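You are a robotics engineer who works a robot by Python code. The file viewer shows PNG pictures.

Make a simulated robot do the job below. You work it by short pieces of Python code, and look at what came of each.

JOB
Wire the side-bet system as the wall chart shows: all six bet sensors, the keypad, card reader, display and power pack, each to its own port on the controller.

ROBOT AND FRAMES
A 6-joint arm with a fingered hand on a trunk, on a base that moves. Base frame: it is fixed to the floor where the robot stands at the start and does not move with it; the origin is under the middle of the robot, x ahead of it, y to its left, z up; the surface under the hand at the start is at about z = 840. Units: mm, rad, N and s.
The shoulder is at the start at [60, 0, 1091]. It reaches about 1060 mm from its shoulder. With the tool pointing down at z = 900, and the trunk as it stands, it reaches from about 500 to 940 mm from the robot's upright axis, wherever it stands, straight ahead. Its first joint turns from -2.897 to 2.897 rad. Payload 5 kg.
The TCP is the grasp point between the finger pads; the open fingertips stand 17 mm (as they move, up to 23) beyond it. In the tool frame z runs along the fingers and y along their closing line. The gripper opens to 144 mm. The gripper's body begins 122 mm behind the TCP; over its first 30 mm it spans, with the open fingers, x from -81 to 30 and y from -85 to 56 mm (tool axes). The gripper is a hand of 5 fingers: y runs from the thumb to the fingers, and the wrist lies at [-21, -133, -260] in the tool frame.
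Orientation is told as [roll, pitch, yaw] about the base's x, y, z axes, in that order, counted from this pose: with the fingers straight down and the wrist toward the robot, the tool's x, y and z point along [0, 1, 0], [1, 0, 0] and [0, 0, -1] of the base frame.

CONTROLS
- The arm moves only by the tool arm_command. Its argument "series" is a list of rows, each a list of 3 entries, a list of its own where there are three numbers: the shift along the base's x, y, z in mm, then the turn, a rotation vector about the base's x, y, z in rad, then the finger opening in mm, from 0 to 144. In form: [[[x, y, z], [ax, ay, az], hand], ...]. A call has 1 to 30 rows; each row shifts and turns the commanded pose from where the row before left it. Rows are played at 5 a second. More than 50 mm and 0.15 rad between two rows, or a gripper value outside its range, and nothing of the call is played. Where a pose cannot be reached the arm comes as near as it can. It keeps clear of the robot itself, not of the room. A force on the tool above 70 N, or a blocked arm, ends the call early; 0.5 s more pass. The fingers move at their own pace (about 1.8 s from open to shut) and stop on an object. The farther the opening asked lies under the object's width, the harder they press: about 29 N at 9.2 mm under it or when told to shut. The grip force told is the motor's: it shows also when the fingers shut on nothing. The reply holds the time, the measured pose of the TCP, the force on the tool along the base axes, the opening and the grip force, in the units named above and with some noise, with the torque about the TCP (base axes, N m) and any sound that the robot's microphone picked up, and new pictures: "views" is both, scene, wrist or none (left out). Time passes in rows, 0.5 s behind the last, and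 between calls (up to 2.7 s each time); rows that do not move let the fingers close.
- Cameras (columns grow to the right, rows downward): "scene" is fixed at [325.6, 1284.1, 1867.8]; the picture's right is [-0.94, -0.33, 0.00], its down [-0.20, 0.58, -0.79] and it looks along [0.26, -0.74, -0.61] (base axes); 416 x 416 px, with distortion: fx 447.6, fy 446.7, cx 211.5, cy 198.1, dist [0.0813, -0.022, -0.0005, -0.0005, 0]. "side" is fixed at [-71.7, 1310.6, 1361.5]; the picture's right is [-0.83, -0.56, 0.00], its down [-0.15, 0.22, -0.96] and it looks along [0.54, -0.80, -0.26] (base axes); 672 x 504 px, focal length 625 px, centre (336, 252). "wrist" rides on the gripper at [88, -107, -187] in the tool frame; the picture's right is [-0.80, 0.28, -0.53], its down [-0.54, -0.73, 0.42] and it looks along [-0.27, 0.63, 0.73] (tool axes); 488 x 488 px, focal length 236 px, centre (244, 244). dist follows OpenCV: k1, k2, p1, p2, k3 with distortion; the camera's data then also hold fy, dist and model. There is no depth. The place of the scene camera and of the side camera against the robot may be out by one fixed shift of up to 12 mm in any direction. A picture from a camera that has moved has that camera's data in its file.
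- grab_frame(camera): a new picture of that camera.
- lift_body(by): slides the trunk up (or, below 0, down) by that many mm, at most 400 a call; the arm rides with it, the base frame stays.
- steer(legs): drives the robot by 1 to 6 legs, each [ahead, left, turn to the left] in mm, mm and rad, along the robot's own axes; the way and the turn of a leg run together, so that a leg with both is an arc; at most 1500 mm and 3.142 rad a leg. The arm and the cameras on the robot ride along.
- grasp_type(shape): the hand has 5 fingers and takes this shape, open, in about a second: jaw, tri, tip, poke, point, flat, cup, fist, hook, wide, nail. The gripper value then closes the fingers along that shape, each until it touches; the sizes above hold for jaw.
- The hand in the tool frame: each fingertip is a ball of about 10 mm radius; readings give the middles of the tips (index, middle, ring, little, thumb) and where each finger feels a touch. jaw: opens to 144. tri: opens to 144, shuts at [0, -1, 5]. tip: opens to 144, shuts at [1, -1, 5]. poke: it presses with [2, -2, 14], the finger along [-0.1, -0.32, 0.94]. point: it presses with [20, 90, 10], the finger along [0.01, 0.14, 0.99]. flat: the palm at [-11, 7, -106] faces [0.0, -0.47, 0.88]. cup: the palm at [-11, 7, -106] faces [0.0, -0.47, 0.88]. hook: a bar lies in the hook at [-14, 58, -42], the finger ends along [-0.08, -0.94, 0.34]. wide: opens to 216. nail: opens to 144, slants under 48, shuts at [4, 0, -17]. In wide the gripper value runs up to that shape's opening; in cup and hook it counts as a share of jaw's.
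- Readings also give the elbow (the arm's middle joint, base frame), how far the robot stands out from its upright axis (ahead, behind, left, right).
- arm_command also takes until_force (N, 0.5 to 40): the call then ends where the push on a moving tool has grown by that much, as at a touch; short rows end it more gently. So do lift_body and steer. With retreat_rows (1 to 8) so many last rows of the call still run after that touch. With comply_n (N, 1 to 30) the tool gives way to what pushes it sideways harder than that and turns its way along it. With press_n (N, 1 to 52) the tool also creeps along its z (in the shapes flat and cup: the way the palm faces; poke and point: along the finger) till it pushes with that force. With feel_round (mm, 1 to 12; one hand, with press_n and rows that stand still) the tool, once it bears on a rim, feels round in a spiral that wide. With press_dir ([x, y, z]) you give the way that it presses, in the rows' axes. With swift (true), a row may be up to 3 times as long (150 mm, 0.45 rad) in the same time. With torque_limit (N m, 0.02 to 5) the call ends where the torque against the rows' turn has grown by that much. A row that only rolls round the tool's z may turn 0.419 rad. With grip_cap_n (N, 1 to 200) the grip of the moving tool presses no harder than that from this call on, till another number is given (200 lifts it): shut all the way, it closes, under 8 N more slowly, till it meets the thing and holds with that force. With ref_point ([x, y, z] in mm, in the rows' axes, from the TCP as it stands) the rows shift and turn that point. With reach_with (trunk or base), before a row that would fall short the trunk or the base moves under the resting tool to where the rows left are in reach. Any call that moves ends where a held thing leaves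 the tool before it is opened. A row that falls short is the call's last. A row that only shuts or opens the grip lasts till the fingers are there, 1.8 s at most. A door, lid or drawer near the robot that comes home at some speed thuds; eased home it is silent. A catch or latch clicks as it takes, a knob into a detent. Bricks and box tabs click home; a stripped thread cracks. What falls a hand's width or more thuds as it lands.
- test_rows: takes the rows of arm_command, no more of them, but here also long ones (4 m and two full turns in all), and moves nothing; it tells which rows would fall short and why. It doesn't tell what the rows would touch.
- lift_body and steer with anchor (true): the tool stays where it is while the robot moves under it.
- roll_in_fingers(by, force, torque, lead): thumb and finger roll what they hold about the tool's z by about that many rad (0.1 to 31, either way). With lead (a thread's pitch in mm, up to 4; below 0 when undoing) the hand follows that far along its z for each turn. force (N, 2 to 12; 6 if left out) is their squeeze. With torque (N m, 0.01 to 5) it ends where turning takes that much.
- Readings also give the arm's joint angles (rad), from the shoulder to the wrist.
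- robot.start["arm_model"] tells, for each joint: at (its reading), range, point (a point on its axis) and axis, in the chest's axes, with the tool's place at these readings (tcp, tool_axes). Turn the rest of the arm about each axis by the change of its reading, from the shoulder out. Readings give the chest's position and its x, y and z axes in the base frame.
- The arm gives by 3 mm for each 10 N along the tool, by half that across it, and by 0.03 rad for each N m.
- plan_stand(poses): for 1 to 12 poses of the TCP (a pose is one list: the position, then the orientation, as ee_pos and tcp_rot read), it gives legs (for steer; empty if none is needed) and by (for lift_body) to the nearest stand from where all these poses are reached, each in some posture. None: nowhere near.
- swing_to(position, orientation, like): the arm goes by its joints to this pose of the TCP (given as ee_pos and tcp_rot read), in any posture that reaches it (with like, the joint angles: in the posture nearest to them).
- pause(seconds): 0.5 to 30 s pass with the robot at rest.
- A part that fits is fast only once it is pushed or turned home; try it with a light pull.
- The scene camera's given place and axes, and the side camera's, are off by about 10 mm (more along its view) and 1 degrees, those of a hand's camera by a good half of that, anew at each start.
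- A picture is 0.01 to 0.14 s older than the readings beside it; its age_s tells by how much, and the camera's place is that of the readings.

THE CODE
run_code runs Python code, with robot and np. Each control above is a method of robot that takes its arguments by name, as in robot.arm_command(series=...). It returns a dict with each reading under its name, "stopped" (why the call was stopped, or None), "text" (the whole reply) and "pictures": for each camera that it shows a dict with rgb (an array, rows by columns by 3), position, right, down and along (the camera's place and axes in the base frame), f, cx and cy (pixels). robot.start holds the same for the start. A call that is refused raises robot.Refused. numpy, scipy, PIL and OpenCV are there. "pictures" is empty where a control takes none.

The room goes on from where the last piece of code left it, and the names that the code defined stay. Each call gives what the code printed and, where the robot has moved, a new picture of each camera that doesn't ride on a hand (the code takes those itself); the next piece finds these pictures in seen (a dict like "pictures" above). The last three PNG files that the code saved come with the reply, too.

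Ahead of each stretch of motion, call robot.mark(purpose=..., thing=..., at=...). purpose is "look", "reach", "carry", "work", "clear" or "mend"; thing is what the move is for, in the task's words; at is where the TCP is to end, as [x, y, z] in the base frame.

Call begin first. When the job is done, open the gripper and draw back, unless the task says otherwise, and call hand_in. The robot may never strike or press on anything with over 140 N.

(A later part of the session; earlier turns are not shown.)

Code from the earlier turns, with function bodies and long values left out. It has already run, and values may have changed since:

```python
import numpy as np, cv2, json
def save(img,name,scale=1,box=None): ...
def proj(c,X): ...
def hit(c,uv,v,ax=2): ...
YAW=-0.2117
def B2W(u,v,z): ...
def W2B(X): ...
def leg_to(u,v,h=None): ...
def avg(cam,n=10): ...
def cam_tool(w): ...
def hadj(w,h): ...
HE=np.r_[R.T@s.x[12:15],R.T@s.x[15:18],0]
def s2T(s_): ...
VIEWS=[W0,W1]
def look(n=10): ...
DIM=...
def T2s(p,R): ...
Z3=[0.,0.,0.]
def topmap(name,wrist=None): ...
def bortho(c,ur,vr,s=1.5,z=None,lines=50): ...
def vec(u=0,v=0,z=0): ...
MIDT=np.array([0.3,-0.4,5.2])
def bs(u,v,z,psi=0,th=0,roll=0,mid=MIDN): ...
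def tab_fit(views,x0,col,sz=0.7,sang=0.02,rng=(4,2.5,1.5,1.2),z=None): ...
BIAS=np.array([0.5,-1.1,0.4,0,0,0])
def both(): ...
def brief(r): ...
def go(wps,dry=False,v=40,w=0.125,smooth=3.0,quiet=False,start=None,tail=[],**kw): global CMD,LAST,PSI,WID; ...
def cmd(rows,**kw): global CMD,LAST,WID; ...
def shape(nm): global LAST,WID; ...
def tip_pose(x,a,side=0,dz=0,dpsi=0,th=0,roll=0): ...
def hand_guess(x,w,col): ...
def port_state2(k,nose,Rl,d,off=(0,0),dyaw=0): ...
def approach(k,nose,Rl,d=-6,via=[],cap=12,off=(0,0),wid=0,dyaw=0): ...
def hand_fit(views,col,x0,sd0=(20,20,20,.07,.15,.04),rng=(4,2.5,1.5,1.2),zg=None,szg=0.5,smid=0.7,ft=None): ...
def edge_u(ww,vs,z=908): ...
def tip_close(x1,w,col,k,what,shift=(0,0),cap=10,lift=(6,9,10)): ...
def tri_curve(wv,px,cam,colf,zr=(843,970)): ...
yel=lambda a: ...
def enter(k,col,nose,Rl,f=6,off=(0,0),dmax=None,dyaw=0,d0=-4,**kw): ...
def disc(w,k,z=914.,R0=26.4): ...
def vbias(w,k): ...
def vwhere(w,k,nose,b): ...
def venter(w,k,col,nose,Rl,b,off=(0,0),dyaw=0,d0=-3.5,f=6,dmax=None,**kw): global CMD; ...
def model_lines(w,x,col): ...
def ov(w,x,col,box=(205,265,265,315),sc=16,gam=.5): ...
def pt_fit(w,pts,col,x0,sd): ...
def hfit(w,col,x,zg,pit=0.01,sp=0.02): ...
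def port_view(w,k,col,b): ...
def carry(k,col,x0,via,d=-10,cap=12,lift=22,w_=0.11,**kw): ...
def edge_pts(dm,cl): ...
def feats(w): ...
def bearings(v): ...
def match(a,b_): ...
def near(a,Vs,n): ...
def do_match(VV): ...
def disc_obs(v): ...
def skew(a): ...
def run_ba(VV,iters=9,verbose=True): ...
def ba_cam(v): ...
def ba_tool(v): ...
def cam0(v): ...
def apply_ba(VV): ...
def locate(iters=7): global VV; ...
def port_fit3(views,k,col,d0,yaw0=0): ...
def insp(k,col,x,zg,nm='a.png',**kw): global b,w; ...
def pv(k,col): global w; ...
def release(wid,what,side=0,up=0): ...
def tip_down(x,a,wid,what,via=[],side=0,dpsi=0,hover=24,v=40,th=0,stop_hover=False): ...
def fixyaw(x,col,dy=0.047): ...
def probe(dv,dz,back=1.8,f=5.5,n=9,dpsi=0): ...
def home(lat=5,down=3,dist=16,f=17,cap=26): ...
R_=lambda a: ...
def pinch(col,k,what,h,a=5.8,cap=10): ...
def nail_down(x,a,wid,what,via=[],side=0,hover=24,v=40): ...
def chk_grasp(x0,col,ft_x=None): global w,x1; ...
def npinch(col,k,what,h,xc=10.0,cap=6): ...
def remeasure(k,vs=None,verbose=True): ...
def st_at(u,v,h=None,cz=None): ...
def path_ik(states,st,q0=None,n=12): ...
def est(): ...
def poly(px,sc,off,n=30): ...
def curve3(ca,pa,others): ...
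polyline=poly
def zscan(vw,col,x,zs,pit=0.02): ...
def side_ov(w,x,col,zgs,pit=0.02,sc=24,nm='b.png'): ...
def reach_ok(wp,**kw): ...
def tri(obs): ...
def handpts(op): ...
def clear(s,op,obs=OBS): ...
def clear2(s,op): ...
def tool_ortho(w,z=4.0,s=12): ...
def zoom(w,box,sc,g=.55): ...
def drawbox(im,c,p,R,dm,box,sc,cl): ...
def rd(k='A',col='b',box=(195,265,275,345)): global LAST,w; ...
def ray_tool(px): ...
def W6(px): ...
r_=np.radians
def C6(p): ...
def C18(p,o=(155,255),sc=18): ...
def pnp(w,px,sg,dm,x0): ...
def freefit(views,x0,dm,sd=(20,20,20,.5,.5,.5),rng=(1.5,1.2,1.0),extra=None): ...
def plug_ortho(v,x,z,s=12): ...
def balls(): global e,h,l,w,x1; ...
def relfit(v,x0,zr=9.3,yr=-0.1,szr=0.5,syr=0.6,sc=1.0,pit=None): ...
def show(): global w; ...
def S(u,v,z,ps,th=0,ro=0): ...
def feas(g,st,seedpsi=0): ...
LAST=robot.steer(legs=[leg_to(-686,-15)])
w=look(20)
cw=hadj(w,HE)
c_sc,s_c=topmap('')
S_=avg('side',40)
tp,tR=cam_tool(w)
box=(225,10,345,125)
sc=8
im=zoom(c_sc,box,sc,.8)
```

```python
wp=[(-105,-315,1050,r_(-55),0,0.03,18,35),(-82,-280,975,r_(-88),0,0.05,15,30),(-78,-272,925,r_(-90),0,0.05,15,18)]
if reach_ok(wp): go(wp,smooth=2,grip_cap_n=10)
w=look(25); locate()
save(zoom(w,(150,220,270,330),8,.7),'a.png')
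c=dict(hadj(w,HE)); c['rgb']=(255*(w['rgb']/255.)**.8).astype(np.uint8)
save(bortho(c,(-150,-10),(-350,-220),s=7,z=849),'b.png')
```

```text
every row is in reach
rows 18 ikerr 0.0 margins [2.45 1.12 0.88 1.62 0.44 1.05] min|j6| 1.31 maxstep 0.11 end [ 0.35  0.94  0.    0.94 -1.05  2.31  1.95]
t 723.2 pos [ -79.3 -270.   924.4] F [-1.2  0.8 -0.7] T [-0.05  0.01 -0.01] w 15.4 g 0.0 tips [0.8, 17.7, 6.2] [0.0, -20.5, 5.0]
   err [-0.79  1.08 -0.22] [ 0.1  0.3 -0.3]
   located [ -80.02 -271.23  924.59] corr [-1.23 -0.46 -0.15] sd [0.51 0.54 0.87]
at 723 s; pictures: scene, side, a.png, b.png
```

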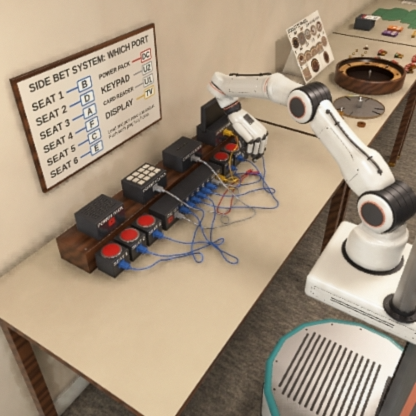

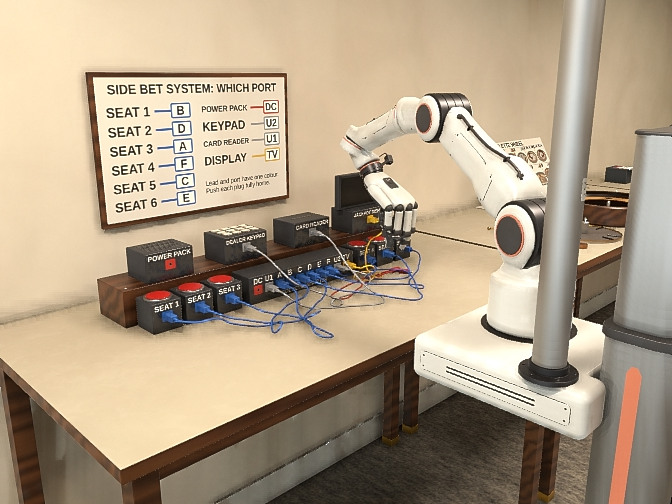

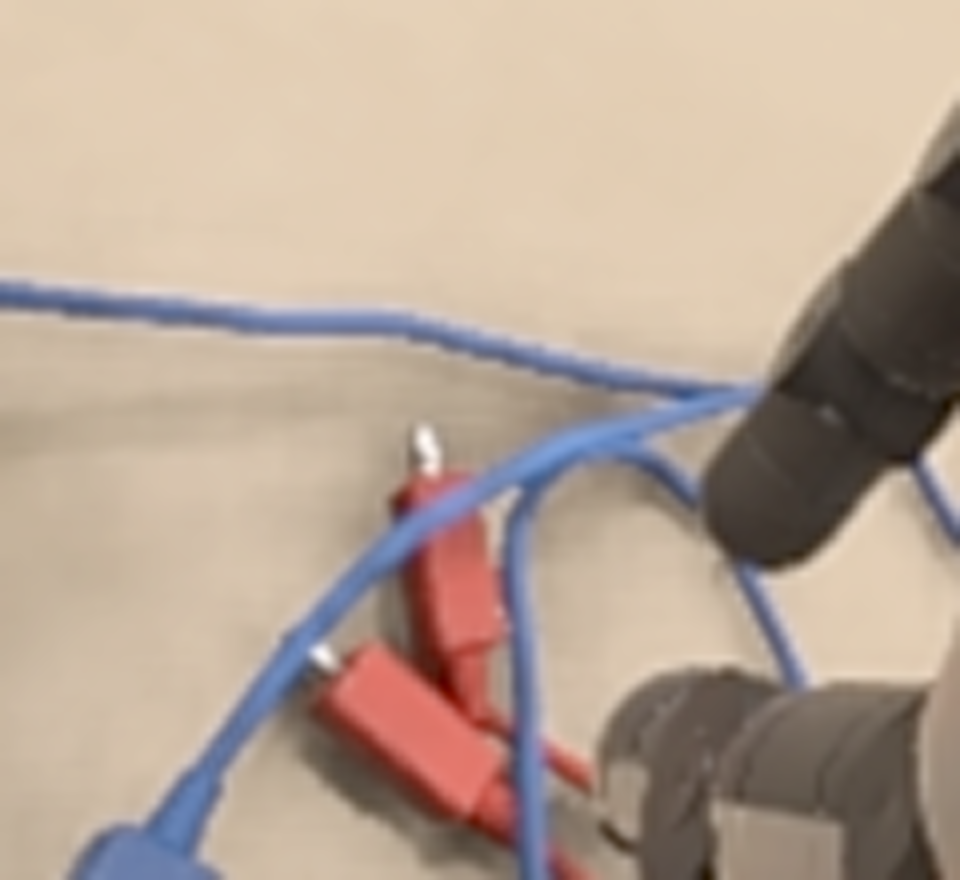

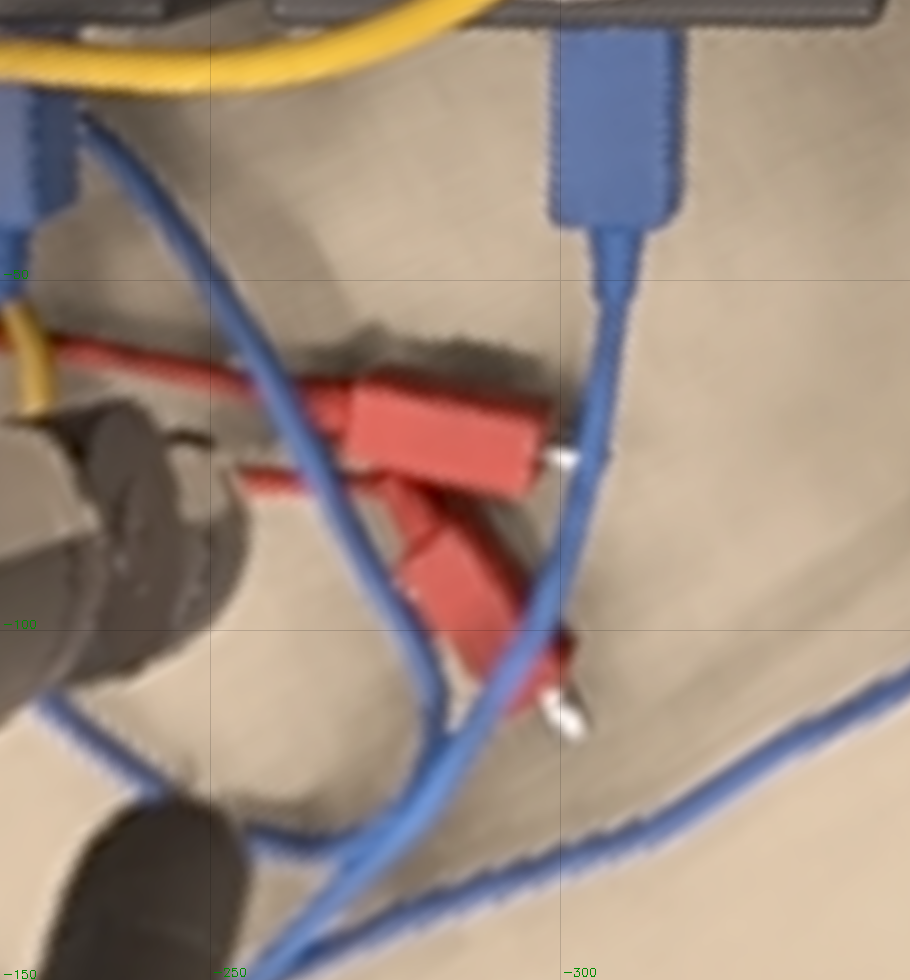

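```python
wa=[v for v in VIEWS if abs(v['r']['time']-719.2)<.3][-1]; ca=hadj(wa,HE); cw=hadj(w,HE)
RA,im1=tab_fit([w,wa],(-71,-283.5,r_(-100)),'r',sz=1.5,sang=0.1,z=846.5); RB,im2=tab_fit([w,wa],(-97,-289,r_(-148)),'r',sz=1.5,sang=0.1,z=846.5)
save(np.vstack([im1,im2]),'a.png')
def P8(px,o): return (np.array(px,float)+.5)/8-.5+o
print('S5'); curve3(cw,P8([(205,780),(260,695),(320,615),(390,548),(470,495),(550,455),(650,420)],[150,220]),[(ca,polyline([(380,170),(470,235),(540,320),(590,405),(630,490),(665,610),(700,740),(750,860)],8,np.array([70,320])))])
print('loop'); curve3(cw,P8([(535,870),(528,760),(522,650),(515,540),(540,480),(630,450),(695,495)],[150,220]),[(ca,polyline([(70,575),(170,540),(300,510),(450,485),(545,468),(620,510),(640,590),(600,680),(480,790)],8,np.array([70,320])))])
print(DIM['r'])
```

```text
r table [ -71.52 -284.19  848.21] psi -101.2 p/r [-2.6  2. ] sd [0.12 0.13 0.45] c 0.19 199
r table [ -97.14 -289.38  848.11] psi -142.0 p/r [ 2.4 -1.8] sd [0.18 0.13 0.43] c 0.26 205
S5
[ -44. -313.  879.] [0.2]
[ -58. -311.  875.] [0.1]
[ -73. -308.  869.] [0.]
[ -90. -301.  861.] [0.2]
[-105. -293.  857.] [0.1]
[-118. -284.  857.] [0.1]
[-141. -266.  843.] [0.3]
loop
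[ -62. -259.  853.] [0.1]
[ -75. -267.  854.] [0.3]
[ -89. -275.  854.] [0.1]
[-105. -282.  852.] [0.2]
[-118. -281.  848.] [0.2]
[-124. -274.  862.] [0.]
[ -99. -277.  905.] [0.2]
[26.8 11.  10.2  8.3  4.6  4.6]
at 723 s; pictures: a.png
```

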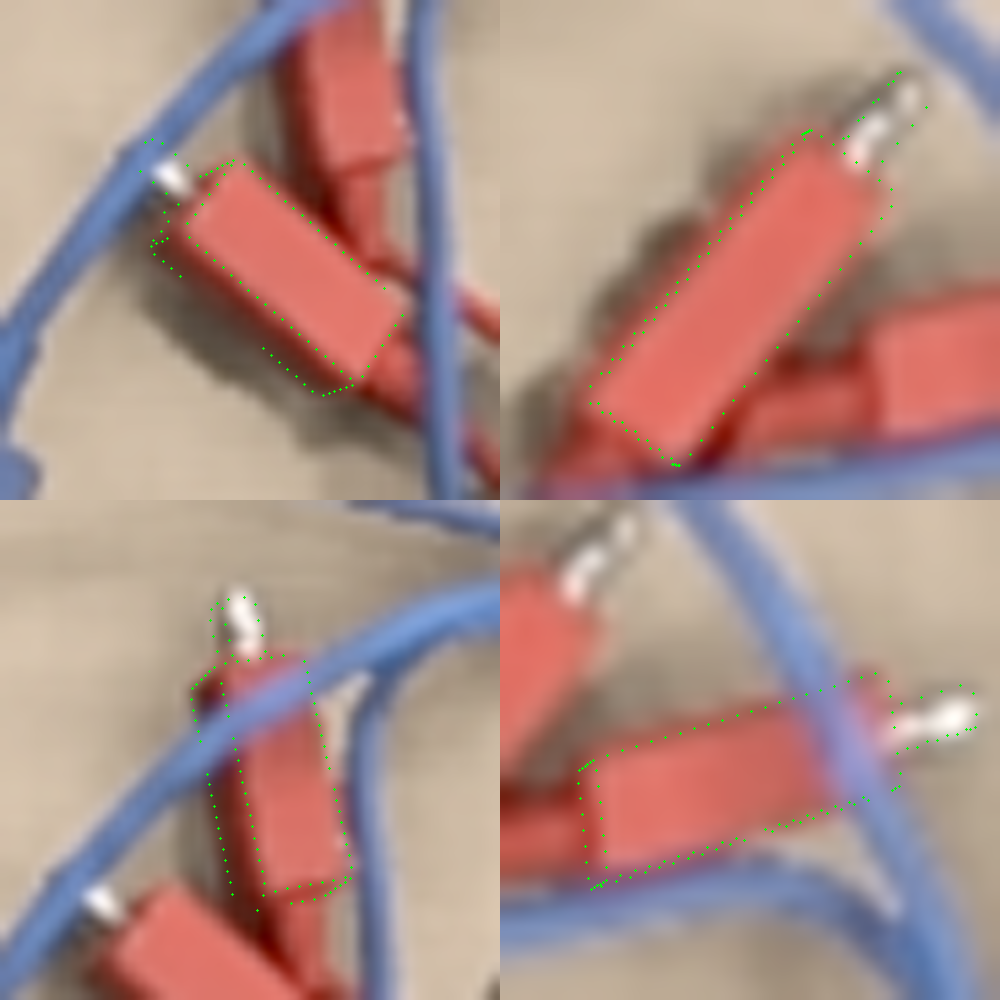

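```python
RA,im1=tab_fit([w],RA[[0,1,3]],'r',sz=0.2,sang=0.05,z=846.3); RB,im2=tab_fit([w],RB[[0,1,3]],'r',sz=0.2,sang=0.05,z=846.3)
e=np.array([np.cos(RA[3]),np.sin(RA[3])]); l=np.array([-e[1],e[0]]); c_=RA[:2]+8*e+2*l
OB3={'S45':((-7.4,60),(-430,-200),(840,908)),'S5p':((-35.5,-7),(-321.5,-306.3),(869,882)),'S5r':((-47,-35),(-317,-310.5),(872.5,879)),'S4p':((-47,-7),(-242,-226),(869,882))}
def wristgap(s):
    p,R=s2T(np.array(s)); c=W2B(p+R@[-21,-133,-260]); q=np.clip(c,[115,-435,992],[135,-245,1086]); return round(float(np.linalg.norm(c-q)),1)
PS=r_(-86); t=bs(c_[0],c_[1],861.5,PS,0,0.035,mid=MIDT); tl=t.copy(); tl[2]-=7.5
print(t[:3],clear(t,0,OB3),clear(tl,14,OB3),wristgap(tl))
up=t.copy(); up[2]+=11
robot.mark(purpose='reach',thing='red plug of the power lead',at=[float(q) for q in B2W(*tl[:3])])
go([(up[0]-2,up[1]+5,897,*up[3:],2,14),(*up,1,8)],smooth=1.5,grip_cap_n=6)
def redlook(z=846.3):
    global w,RA,RB,e,l
    w=look(20); locate(); tp,tR=cam_tool(w); ft=LAST['fingertips']
    RA,im1=tab_fit([w],RA[[0,1,3]],'r',sz=0.2,sang=0.05,z=z,rng=(2.5,1.5,1.2)); e=np.array([np.cos(RA[3]),np.sin(RA[3])]); l=np.array([-e[1],e[0]])
    for f_ in(ft[0],ft[4]): b_=W2B(tp+tR@np.array(f_)); print('ball along,left,z',round((b_[:2]-RA[:2])@e,1),round((b_[:2]-RA[:2])@l,1),round(b_[2],1))
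    save(zoom(w,(190,245,280,335),10,.65),'a.png'); save(im1,'b.png')
redlook()
```

```text
r table [ -72.35 -283.61  846.32] psi -103.7 p/r [-1.4  1.2] sd [0.16 0.2  0.2 ] c 0.16 84
r table [ -97.92 -289.06  846.32] psi -142.3 p/r [2.  1.2] sd [0.22 0.17 0.2 ] c 0.22 99
[ -72.9  -291.6   866.68] {'S45': 15.0, 'S5p': 10.5, 'S5r': 8.9, 'S4p': 35.6} {'S45': 9.4, 'S5p': 5.6, 'S5r': 7.9, 'S4p': 34.3} 75.9
rows 7 ikerr 0.0 margins [2.5  1.03 0.87 1.81 0.56 1.05] min|j6| 2.22 maxstep 0.02 end [ 0.37  1.03  0.    0.9  -1.04  2.22  1.94]
t 725.0 pos [ -71.8 -290.8  878.3] F [0.  0.3 0.7] T [ 0.03  0.02 -0.02] w 0.1 g 6.4 tips [2.4, 7.6, 5.9] [-0.2, -7.8, 4.0]
   err [ 1.42 -0.01  0.7 ] [ 0.  -0.1  0. ]
   located [ -72.63 -291.72  878.13] corr [-1.01 -0.36  0.09] sd [0.38 0.53 0.77]
r table [ -74.07 -281.97  846.3 ] psi -98.0 p/r [0.4 0.1] sd [0.74 0.35 0.2 ] c 0.13 28
ball along,left,z 13.3 -3.9 872.0
ball along,left,z 7.6 10.5 874.4
at 725 s; pictures: scene, side, a.png, b.png
```

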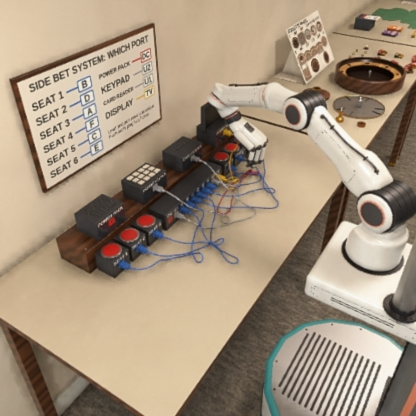

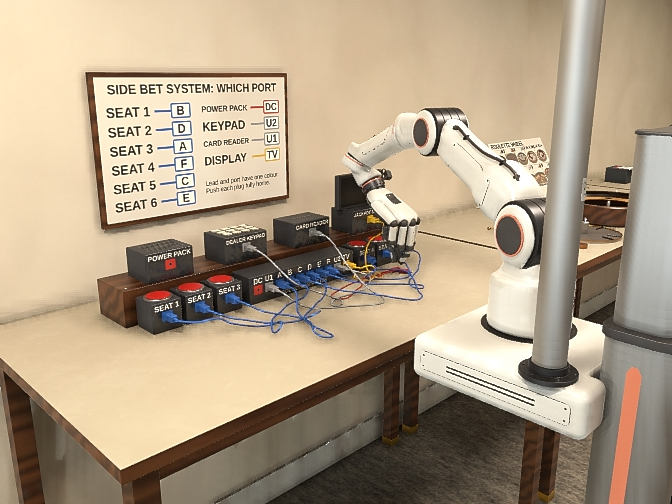

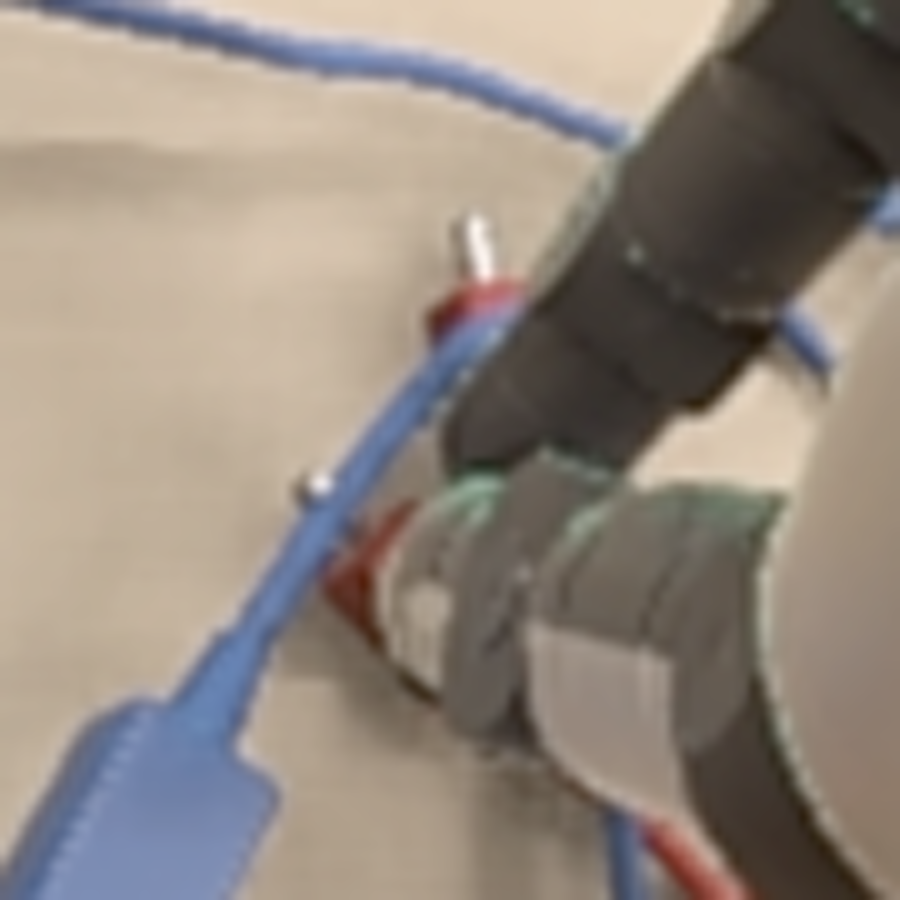

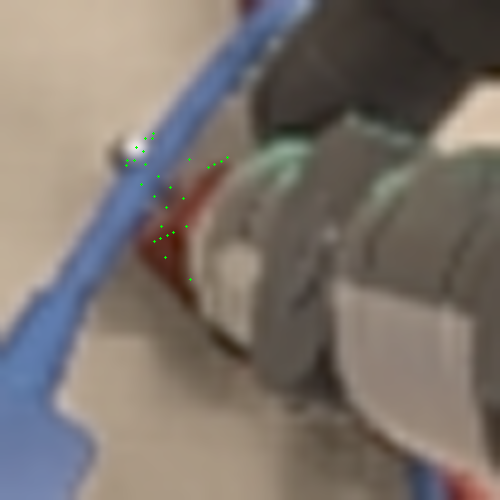

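```python
RA=np.array([-72.35,-283.6,846.3,r_(-102.5),0,0]); e=np.array([np.cos(RA[3]),np.sin(RA[3])]); l=np.array([-e[1],e[0]])
cw=hadj(w,HE); print('nose tip seen at',W2B(hit(cw,(221.0,293.0),846.3)),'expected',RA[:2]+e*21)
d=-1.5*l-1.5*e
cmd([[vec(d[0]*.6,d[1]*.6,-4),Z3,0.],[vec(d[0]*.4,d[1]*.4,-3.5),Z3,0.],[vec(0,0,-2.2),Z3,0.],[vec(0,0,-1.5),Z3,0.]],until_force=2,grip_cap_n=6)
w=look(); locate(); tp,tR=cam_tool(w); ft=LAST['fingertips']
for f_ in(ft[0],ft[4]): b_=W2B(tp+tR@np.array(f_)); print('ball along,left,z',round((b_[:2]-RA[:2])@e,1),round((b_[:2]-RA[:2])@l,1),round(b_[2],1))
save(zoom(w,(190,245,280,335),10,.65),'a.png'); S_=avg('side',10); save(zoom(S_,(320,130,430,290),6,.7),'b.png')
```

```text
nose tip seen at [ -76.29 -304.25  846.3 ] expected [ -76.9 -304.1]
t 726.4 pos [ -74.3 -290.4  867.8] F [ 0.2 -0.3  0.7] T [0.02 0.   0.02] w 0.1 g 6.3 tips [2.4, 7.6, 5.9] [0.2, -9.1, 4.2]
   > stopped in row 4: the force on the tool changed by as much as was asked; the commanded pose now lies on the row's line, as far along as the tool got
   located [ -74.09 -289.96  868.68] corr [-0.5   0.13  0.48] sd [0.24 0.4  0.56]
ball along,left,z 11.0 -6.7 862.5
ball along,left,z 4.1 8.6 864.8
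at 726 s; pictures: scene, side, a.png, b.png
```

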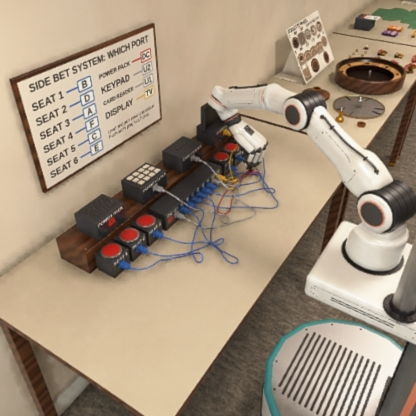

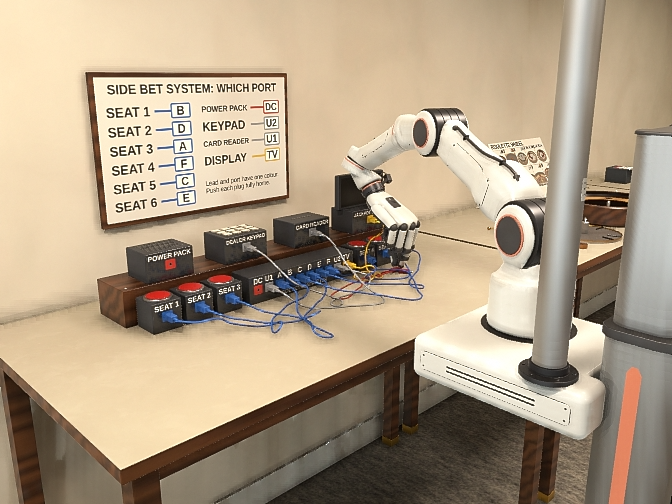

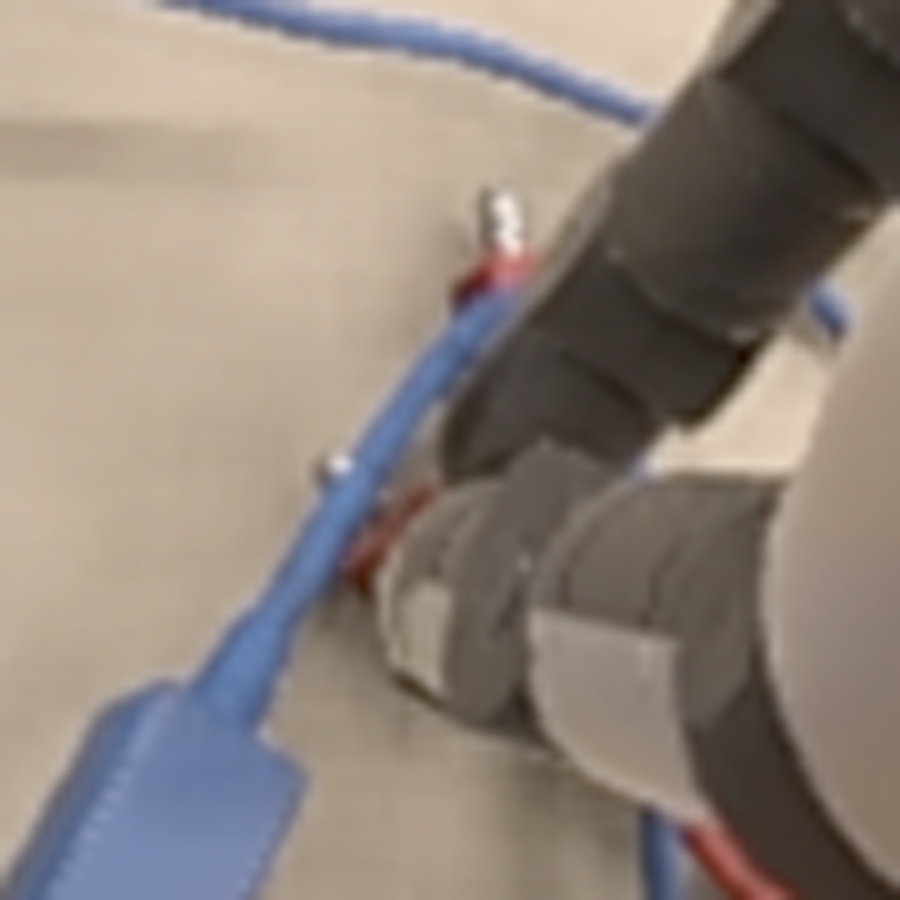

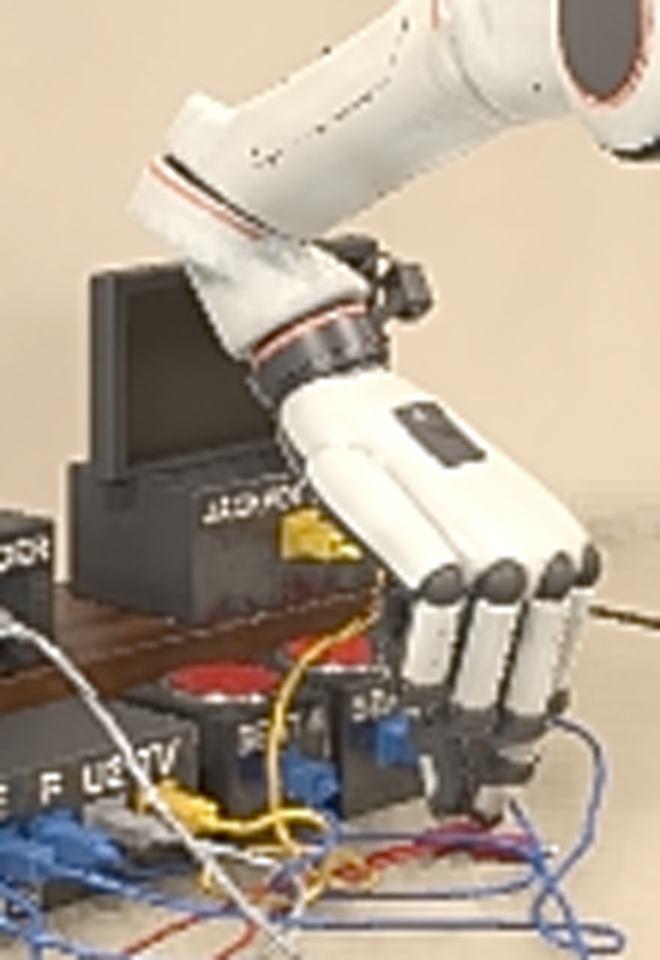

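```python
cmd([[Z3,Z3,0.]]*3,press_n=2,grip_cap_n=6)
w=look(); locate(); tp,tR=cam_tool(w); ft=LAST['fingertips']
for f_ in(ft[0],ft[4]): b_=W2B(tp+tR@np.array(f_)); print('ball along,left,z',round((b_[:2]-RA[:2])@e,1),round((b_[:2]-RA[:2])@l,1),round(b_[2],1))
```

```text
t 727.3 pos [ -74.4 -290.2  867.3] F [-0.1 -0.9  2.4] T [-0.02 -0.    0.02] w 0.1 g 6.7 tips [2.4, 7.6, 5.9] [0.2, -9.1, 4.2]
   > mean force: [0.4, 0.0, 1.61]
   located [ -74.33 -290.01  868.01] corr [-0.68 -0.06  0.28] sd [0.23 0.36 0.49]
ball along,left,z 11.1 -6.9 861.8
ball along,left,z 4.2 8.4 864.1
at 727 s; pictures: scene, side
```

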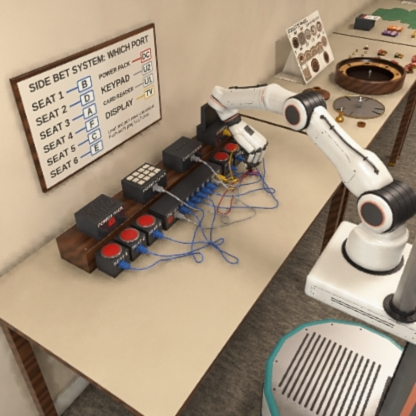

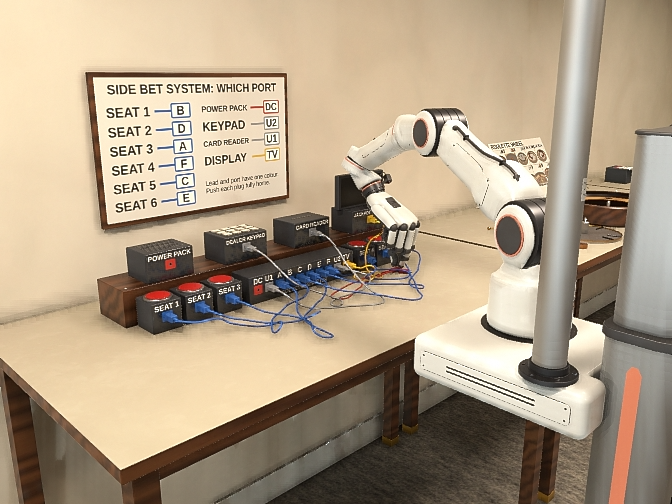

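```python
d=-0.8*e
cmd([[vec(d[0],d[1],-0.6),Z3,4.],[vec(d[0],d[1],-1.2),Z3,8.],[vec(d[0],d[1],-2.0),Z3,12.],[vec(d[0],d[1],-2.5),Z3,16.],[Z3,Z3,16.],[Z3,Z3,16.]],press_n=2,grip_cap_n=10)
redlook()
```

```text
t 729.4 pos [ -72.8 -287.4  870.8] F [ 1.6 -0.9  7.7] T [-0.06  0.14  0.02] w 16.0 g 0.0 tips [-0.2, 21.8, 6.7] [-0.2, -19.1, 4.9]
   > mean force: [2.31, -1.84, 6.78]
   > touch: [[3.9, 22.7, 17.3], -, -, -, -]
   located [ -73.15 -287.51  870.56] corr [0.17 0.12 0.38] sd [0.2  0.31 0.41]
r table [ -72.33 -282.99  846.31] psi -98.7 p/r [0.8 1. ] sd [0.29 0.26 0.2 ] c 0.22 56
ball along,left,z 9.2 -21.2 863.1
ball along,left,z 0.1 18.6 866.3
at 729 s; pictures: scene, side, a.png, b.png
```

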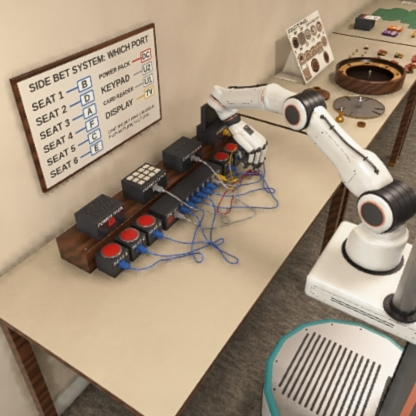

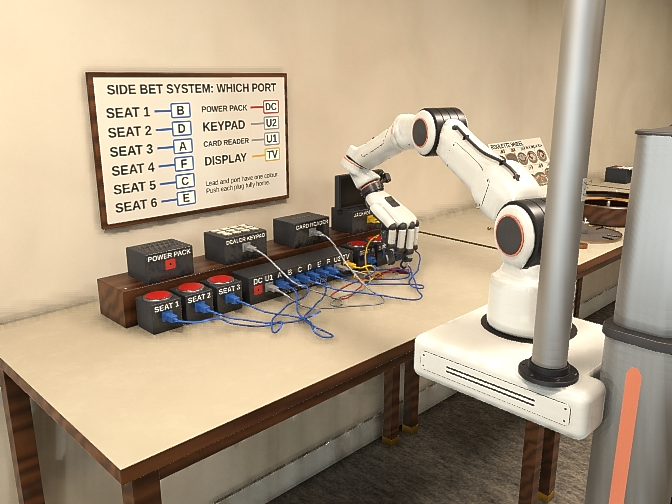

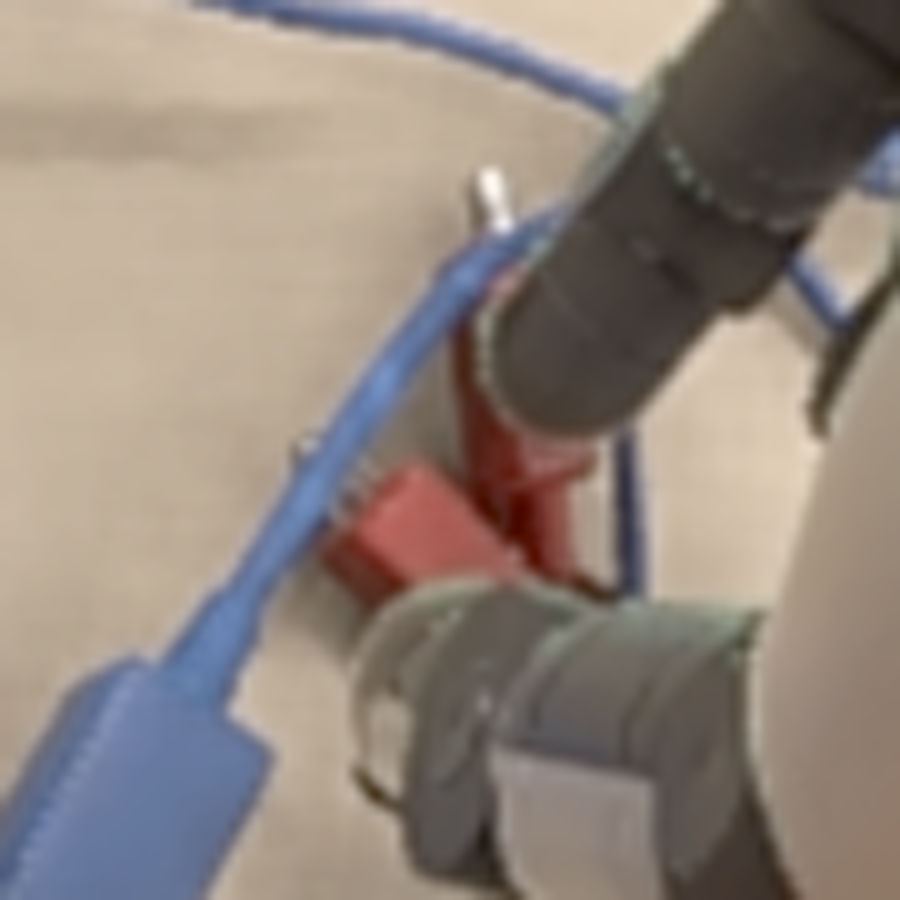

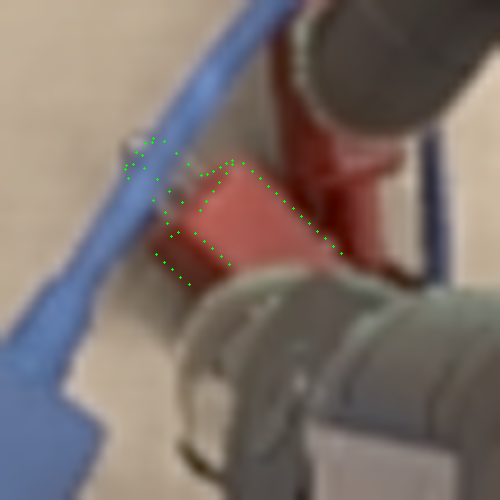

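```python
RA=np.array([-72.3,-283.3,847.3,r_(-101),0,0]); e=np.array([np.cos(RA[3]),np.sin(RA[3])]); l=np.array([-e[1],e[0]])
d=e*7.0+l*0.7
cmd([[vec(0,0,3.0),Z3,16.],[vec(d[0]*.5,d[1]*.5,0.5),Z3,11.],[vec(d[0]*.5,d[1]*.5,0),Z3,11.],[Z3,Z3,11.]])
def ballsR():
    global w
    w=look(); locate(); tp,tR=cam_tool(w); ft=LAST['fingertips']
    for f_ in(ft[0],ft[4]): b_=W2B(tp+tR@np.array(f_)); print('ball along,left,z',round((b_[:2]-RA[:2])@e,1),round((b_[:2]-RA[:2])@l,1),round(b_[2],1))
    save(zoom(w,(190,245,280,335),10,.65),'a.png')
ballsR()
```

```text
t 730.7 pos [ -75.  -293.9  872. ] F [-0.9 -0.5 -0.6] T [ 0.03 -0.03  0.  ] w 12.1 g 0.0 tips [1.8, 13.2, 5.0] [-0.1, -14.6, 3.3]
   located [ -75.02 -294.28  871.05] corr [-0.62 -0.37 -0.41] sd [0.2  0.31 0.38]
ball along,left,z 16.4 -12.7 865.6
ball along,left,z 7.4 13.6 868.3
at 731 s; pictures: scene, side, a.png
```

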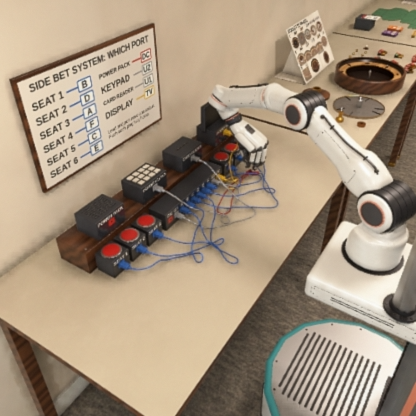

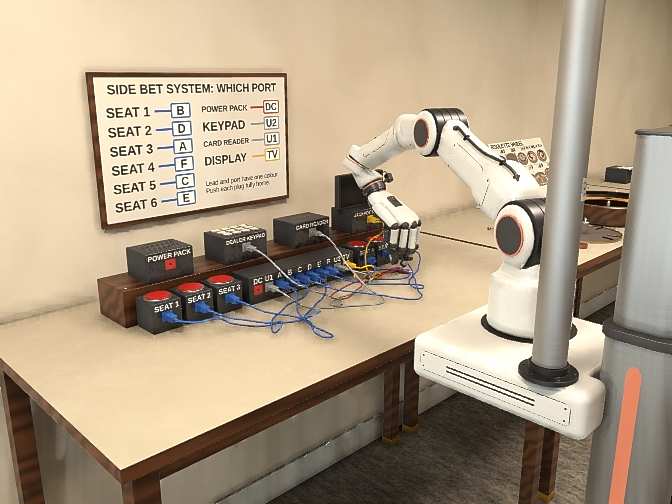

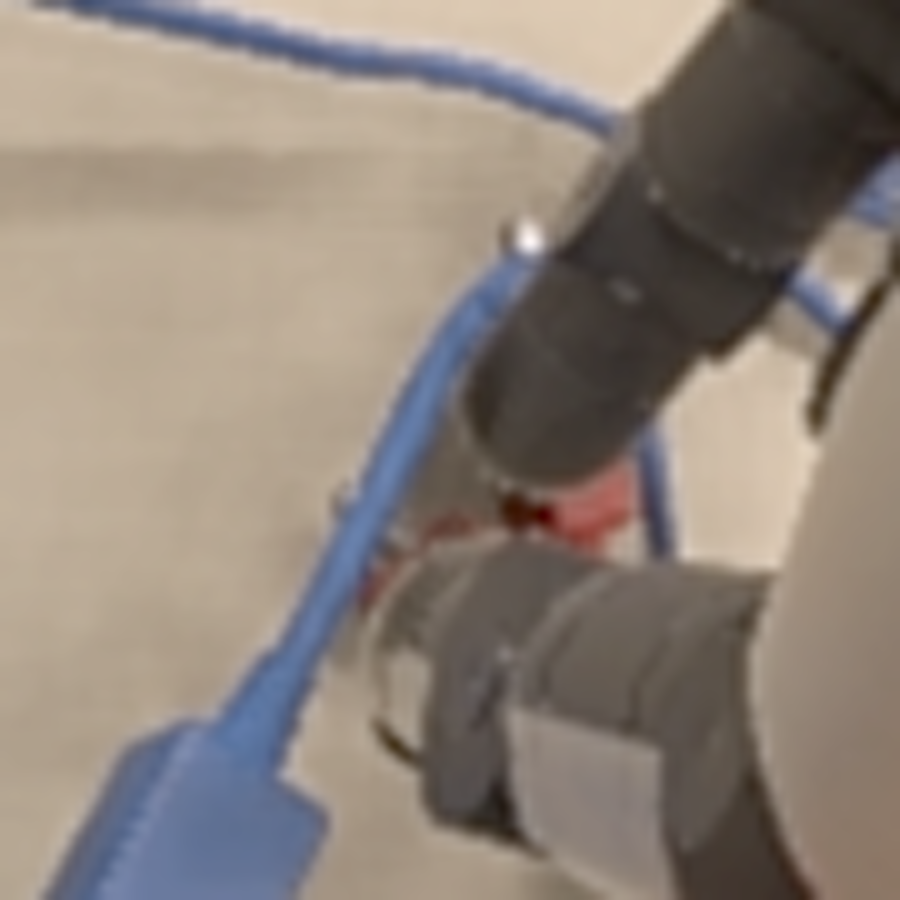

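```python
cmd([[vec(0,0,-2.5),Z3,11.],[vec(0,0,-2.5),Z3,11.],[vec(0,0,-1.5),Z3,15.],[vec(0,0,-2),Z3,15.],[vec(0,0,-1.5),Z3,15.]],until_force=2.5)
ballsR()
```

```text
t 731.7 pos [ -73.7 -293.8  870.1] F [ 0.2 -0.2  1.6] T [0.   0.04 0.01] w 14.2 g 0.0 tips [0.8, 17.3, 5.8] [-0.6, -19.0, 3.4]
   > touch: [[-4.0, 18.0, 17.1], -, -, -, -]
   > stopped in row 3: the force on the tool changed by as much as was asked; the commanded pose now lies on the row's line, as far along as the tool got
   located [ -74.91 -294.01  868.75] corr [-0.66  0.25  0.06] sd [0.19 0.3  0.37]
ball along,left,z 16.2 -16.8 862.4
ball along,left,z 5.5 17.8 866.0
at 732 s; pictures: scene, side, a.png
```

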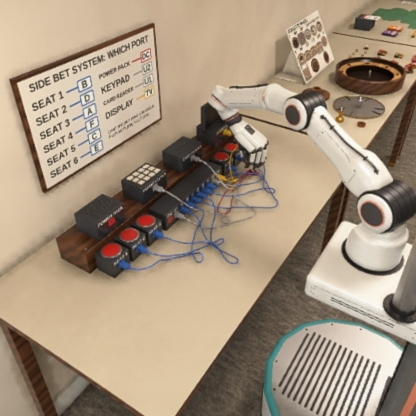

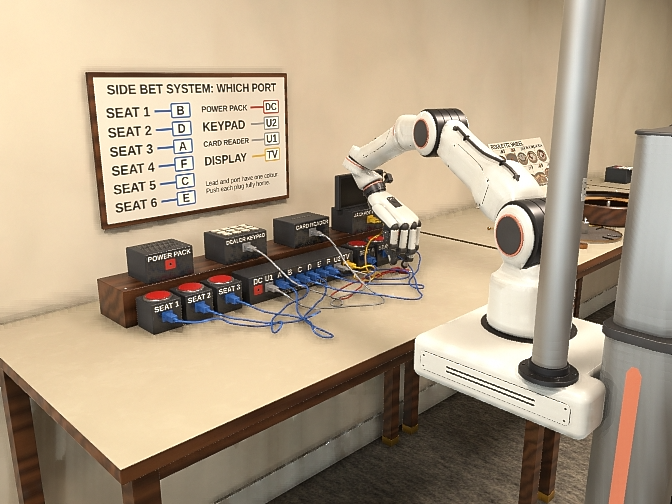

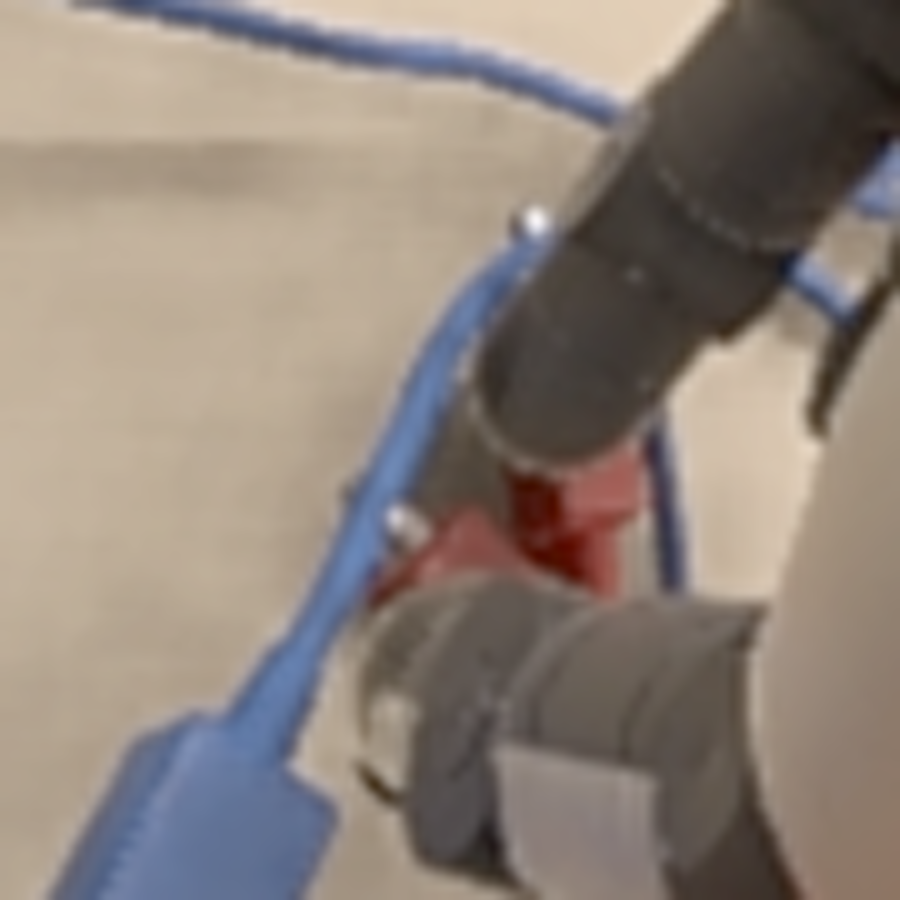

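```python
cmd([[vec(0,0,0.8),Z3,11.],[Z3,Z3,11.],[vec(0,0,-2.5),Z3,11.],[vec(0,0,-2.5),Z3,11.],[vec(0,0,-1.0),Z3,11.]],until_force=3)
ballsR()
```

```text
t 733.2 pos [ -75.1 -293.4  863.4] F [0.1 0.3 1.2] T [ 0.   -0.02 -0.01] w 9.8 g 0.0 tips [1.9, 15.9, 6.3] [-0.5, -17.0, 3.9]
   located [ -75.51 -295.03  863.13] corr [-1.08 -0.34 -0.11] sd [0.17 0.28 0.34]
ball along,left,z 18.0 -15.6 856.3
ball along,left,z 7.2 15.5 859.8
at 733 s; pictures: scene, side, a.png
```

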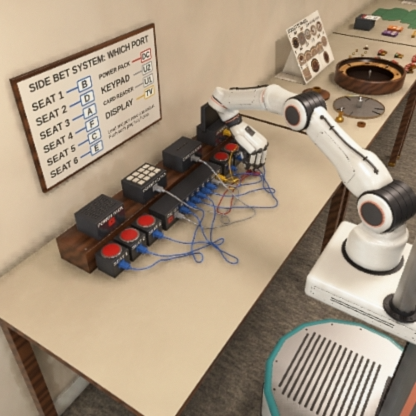

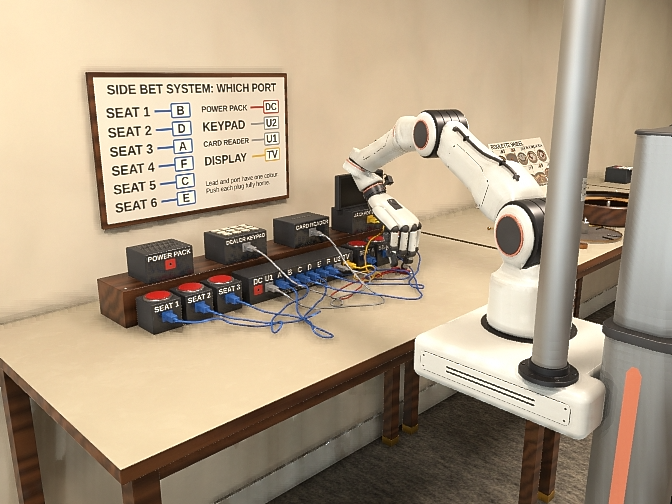

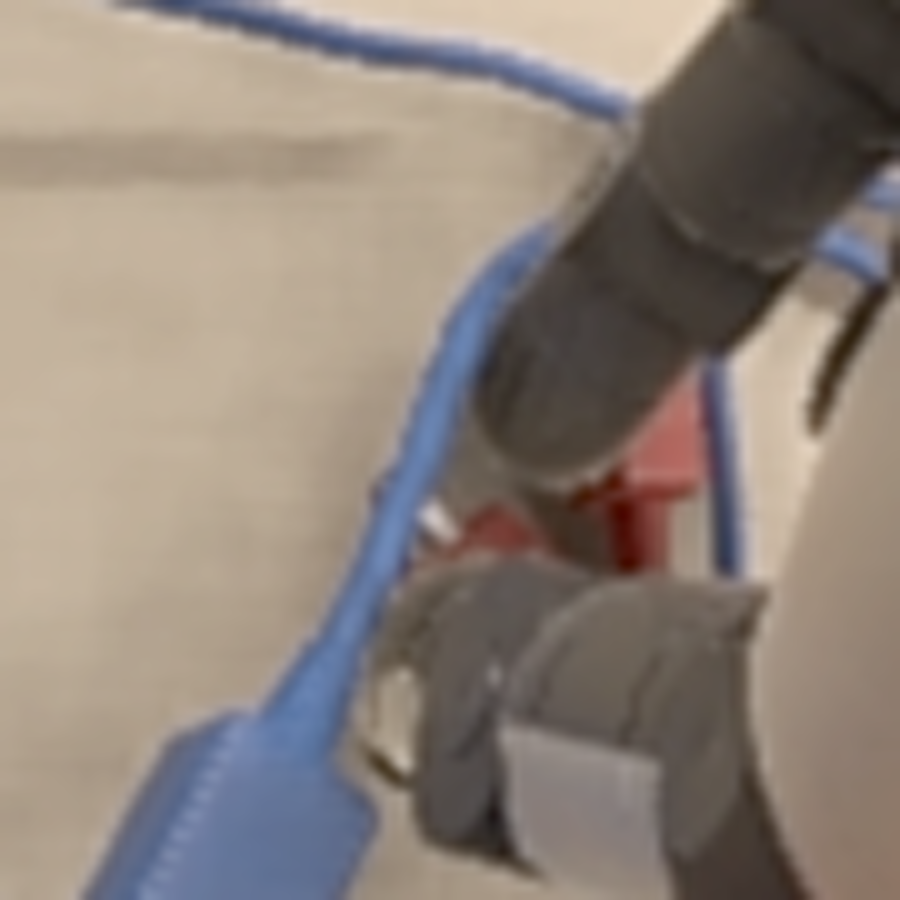

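```python
s0=T2s(*cam_tool(w)); c_=RA[:2]+6.0*e+0.3*l
t=bs(c_[0],c_[1],855.7,r_(-97),0,0.0,mid=MIDT); print(s0[:3],t[:3],clear(t,15,OB3),wristgap(t))
m=(s0+t)/2
go([(*m,15,3),(*t,15,3)],start=s0,smooth=0.5,w=0.05,quiet=True,until_force=4)
ballsR(); S_=avg('side',10); save(zoom(S_,(320,130,430,290),6,.7),'b.png')
```

```text
[ -75.51 -295.03  863.13] [ -73.51 -288.9   860.9 ] {'S45': 8.2, 'S5p': 2.6, 'S5r': 5.1, 'S4p': 37.4} 64.2
t 734.7 pos [ -72.  -287.   862.7] F [ 0.2 -1.1  0.8] T [ 0.01  0.03 -0.01] w 16.4 g 0.0 tips [1.1, 17.6, 6.2] [-0.1, -18.9, 3.8]
   err [1.2  0.92 1.54] [-0.3  0.1  0. ]
   located [ -73.9  -288.08  861.61] corr [-0.82 -0.25 -0.19] sd [0.25 0.35 0.48]
ball along,left,z 7.2 -18.2 855.4
ball along,left,z 3.7 18.2 857.8
at 735 s; pictures: scene, side, a.png, b.png
```

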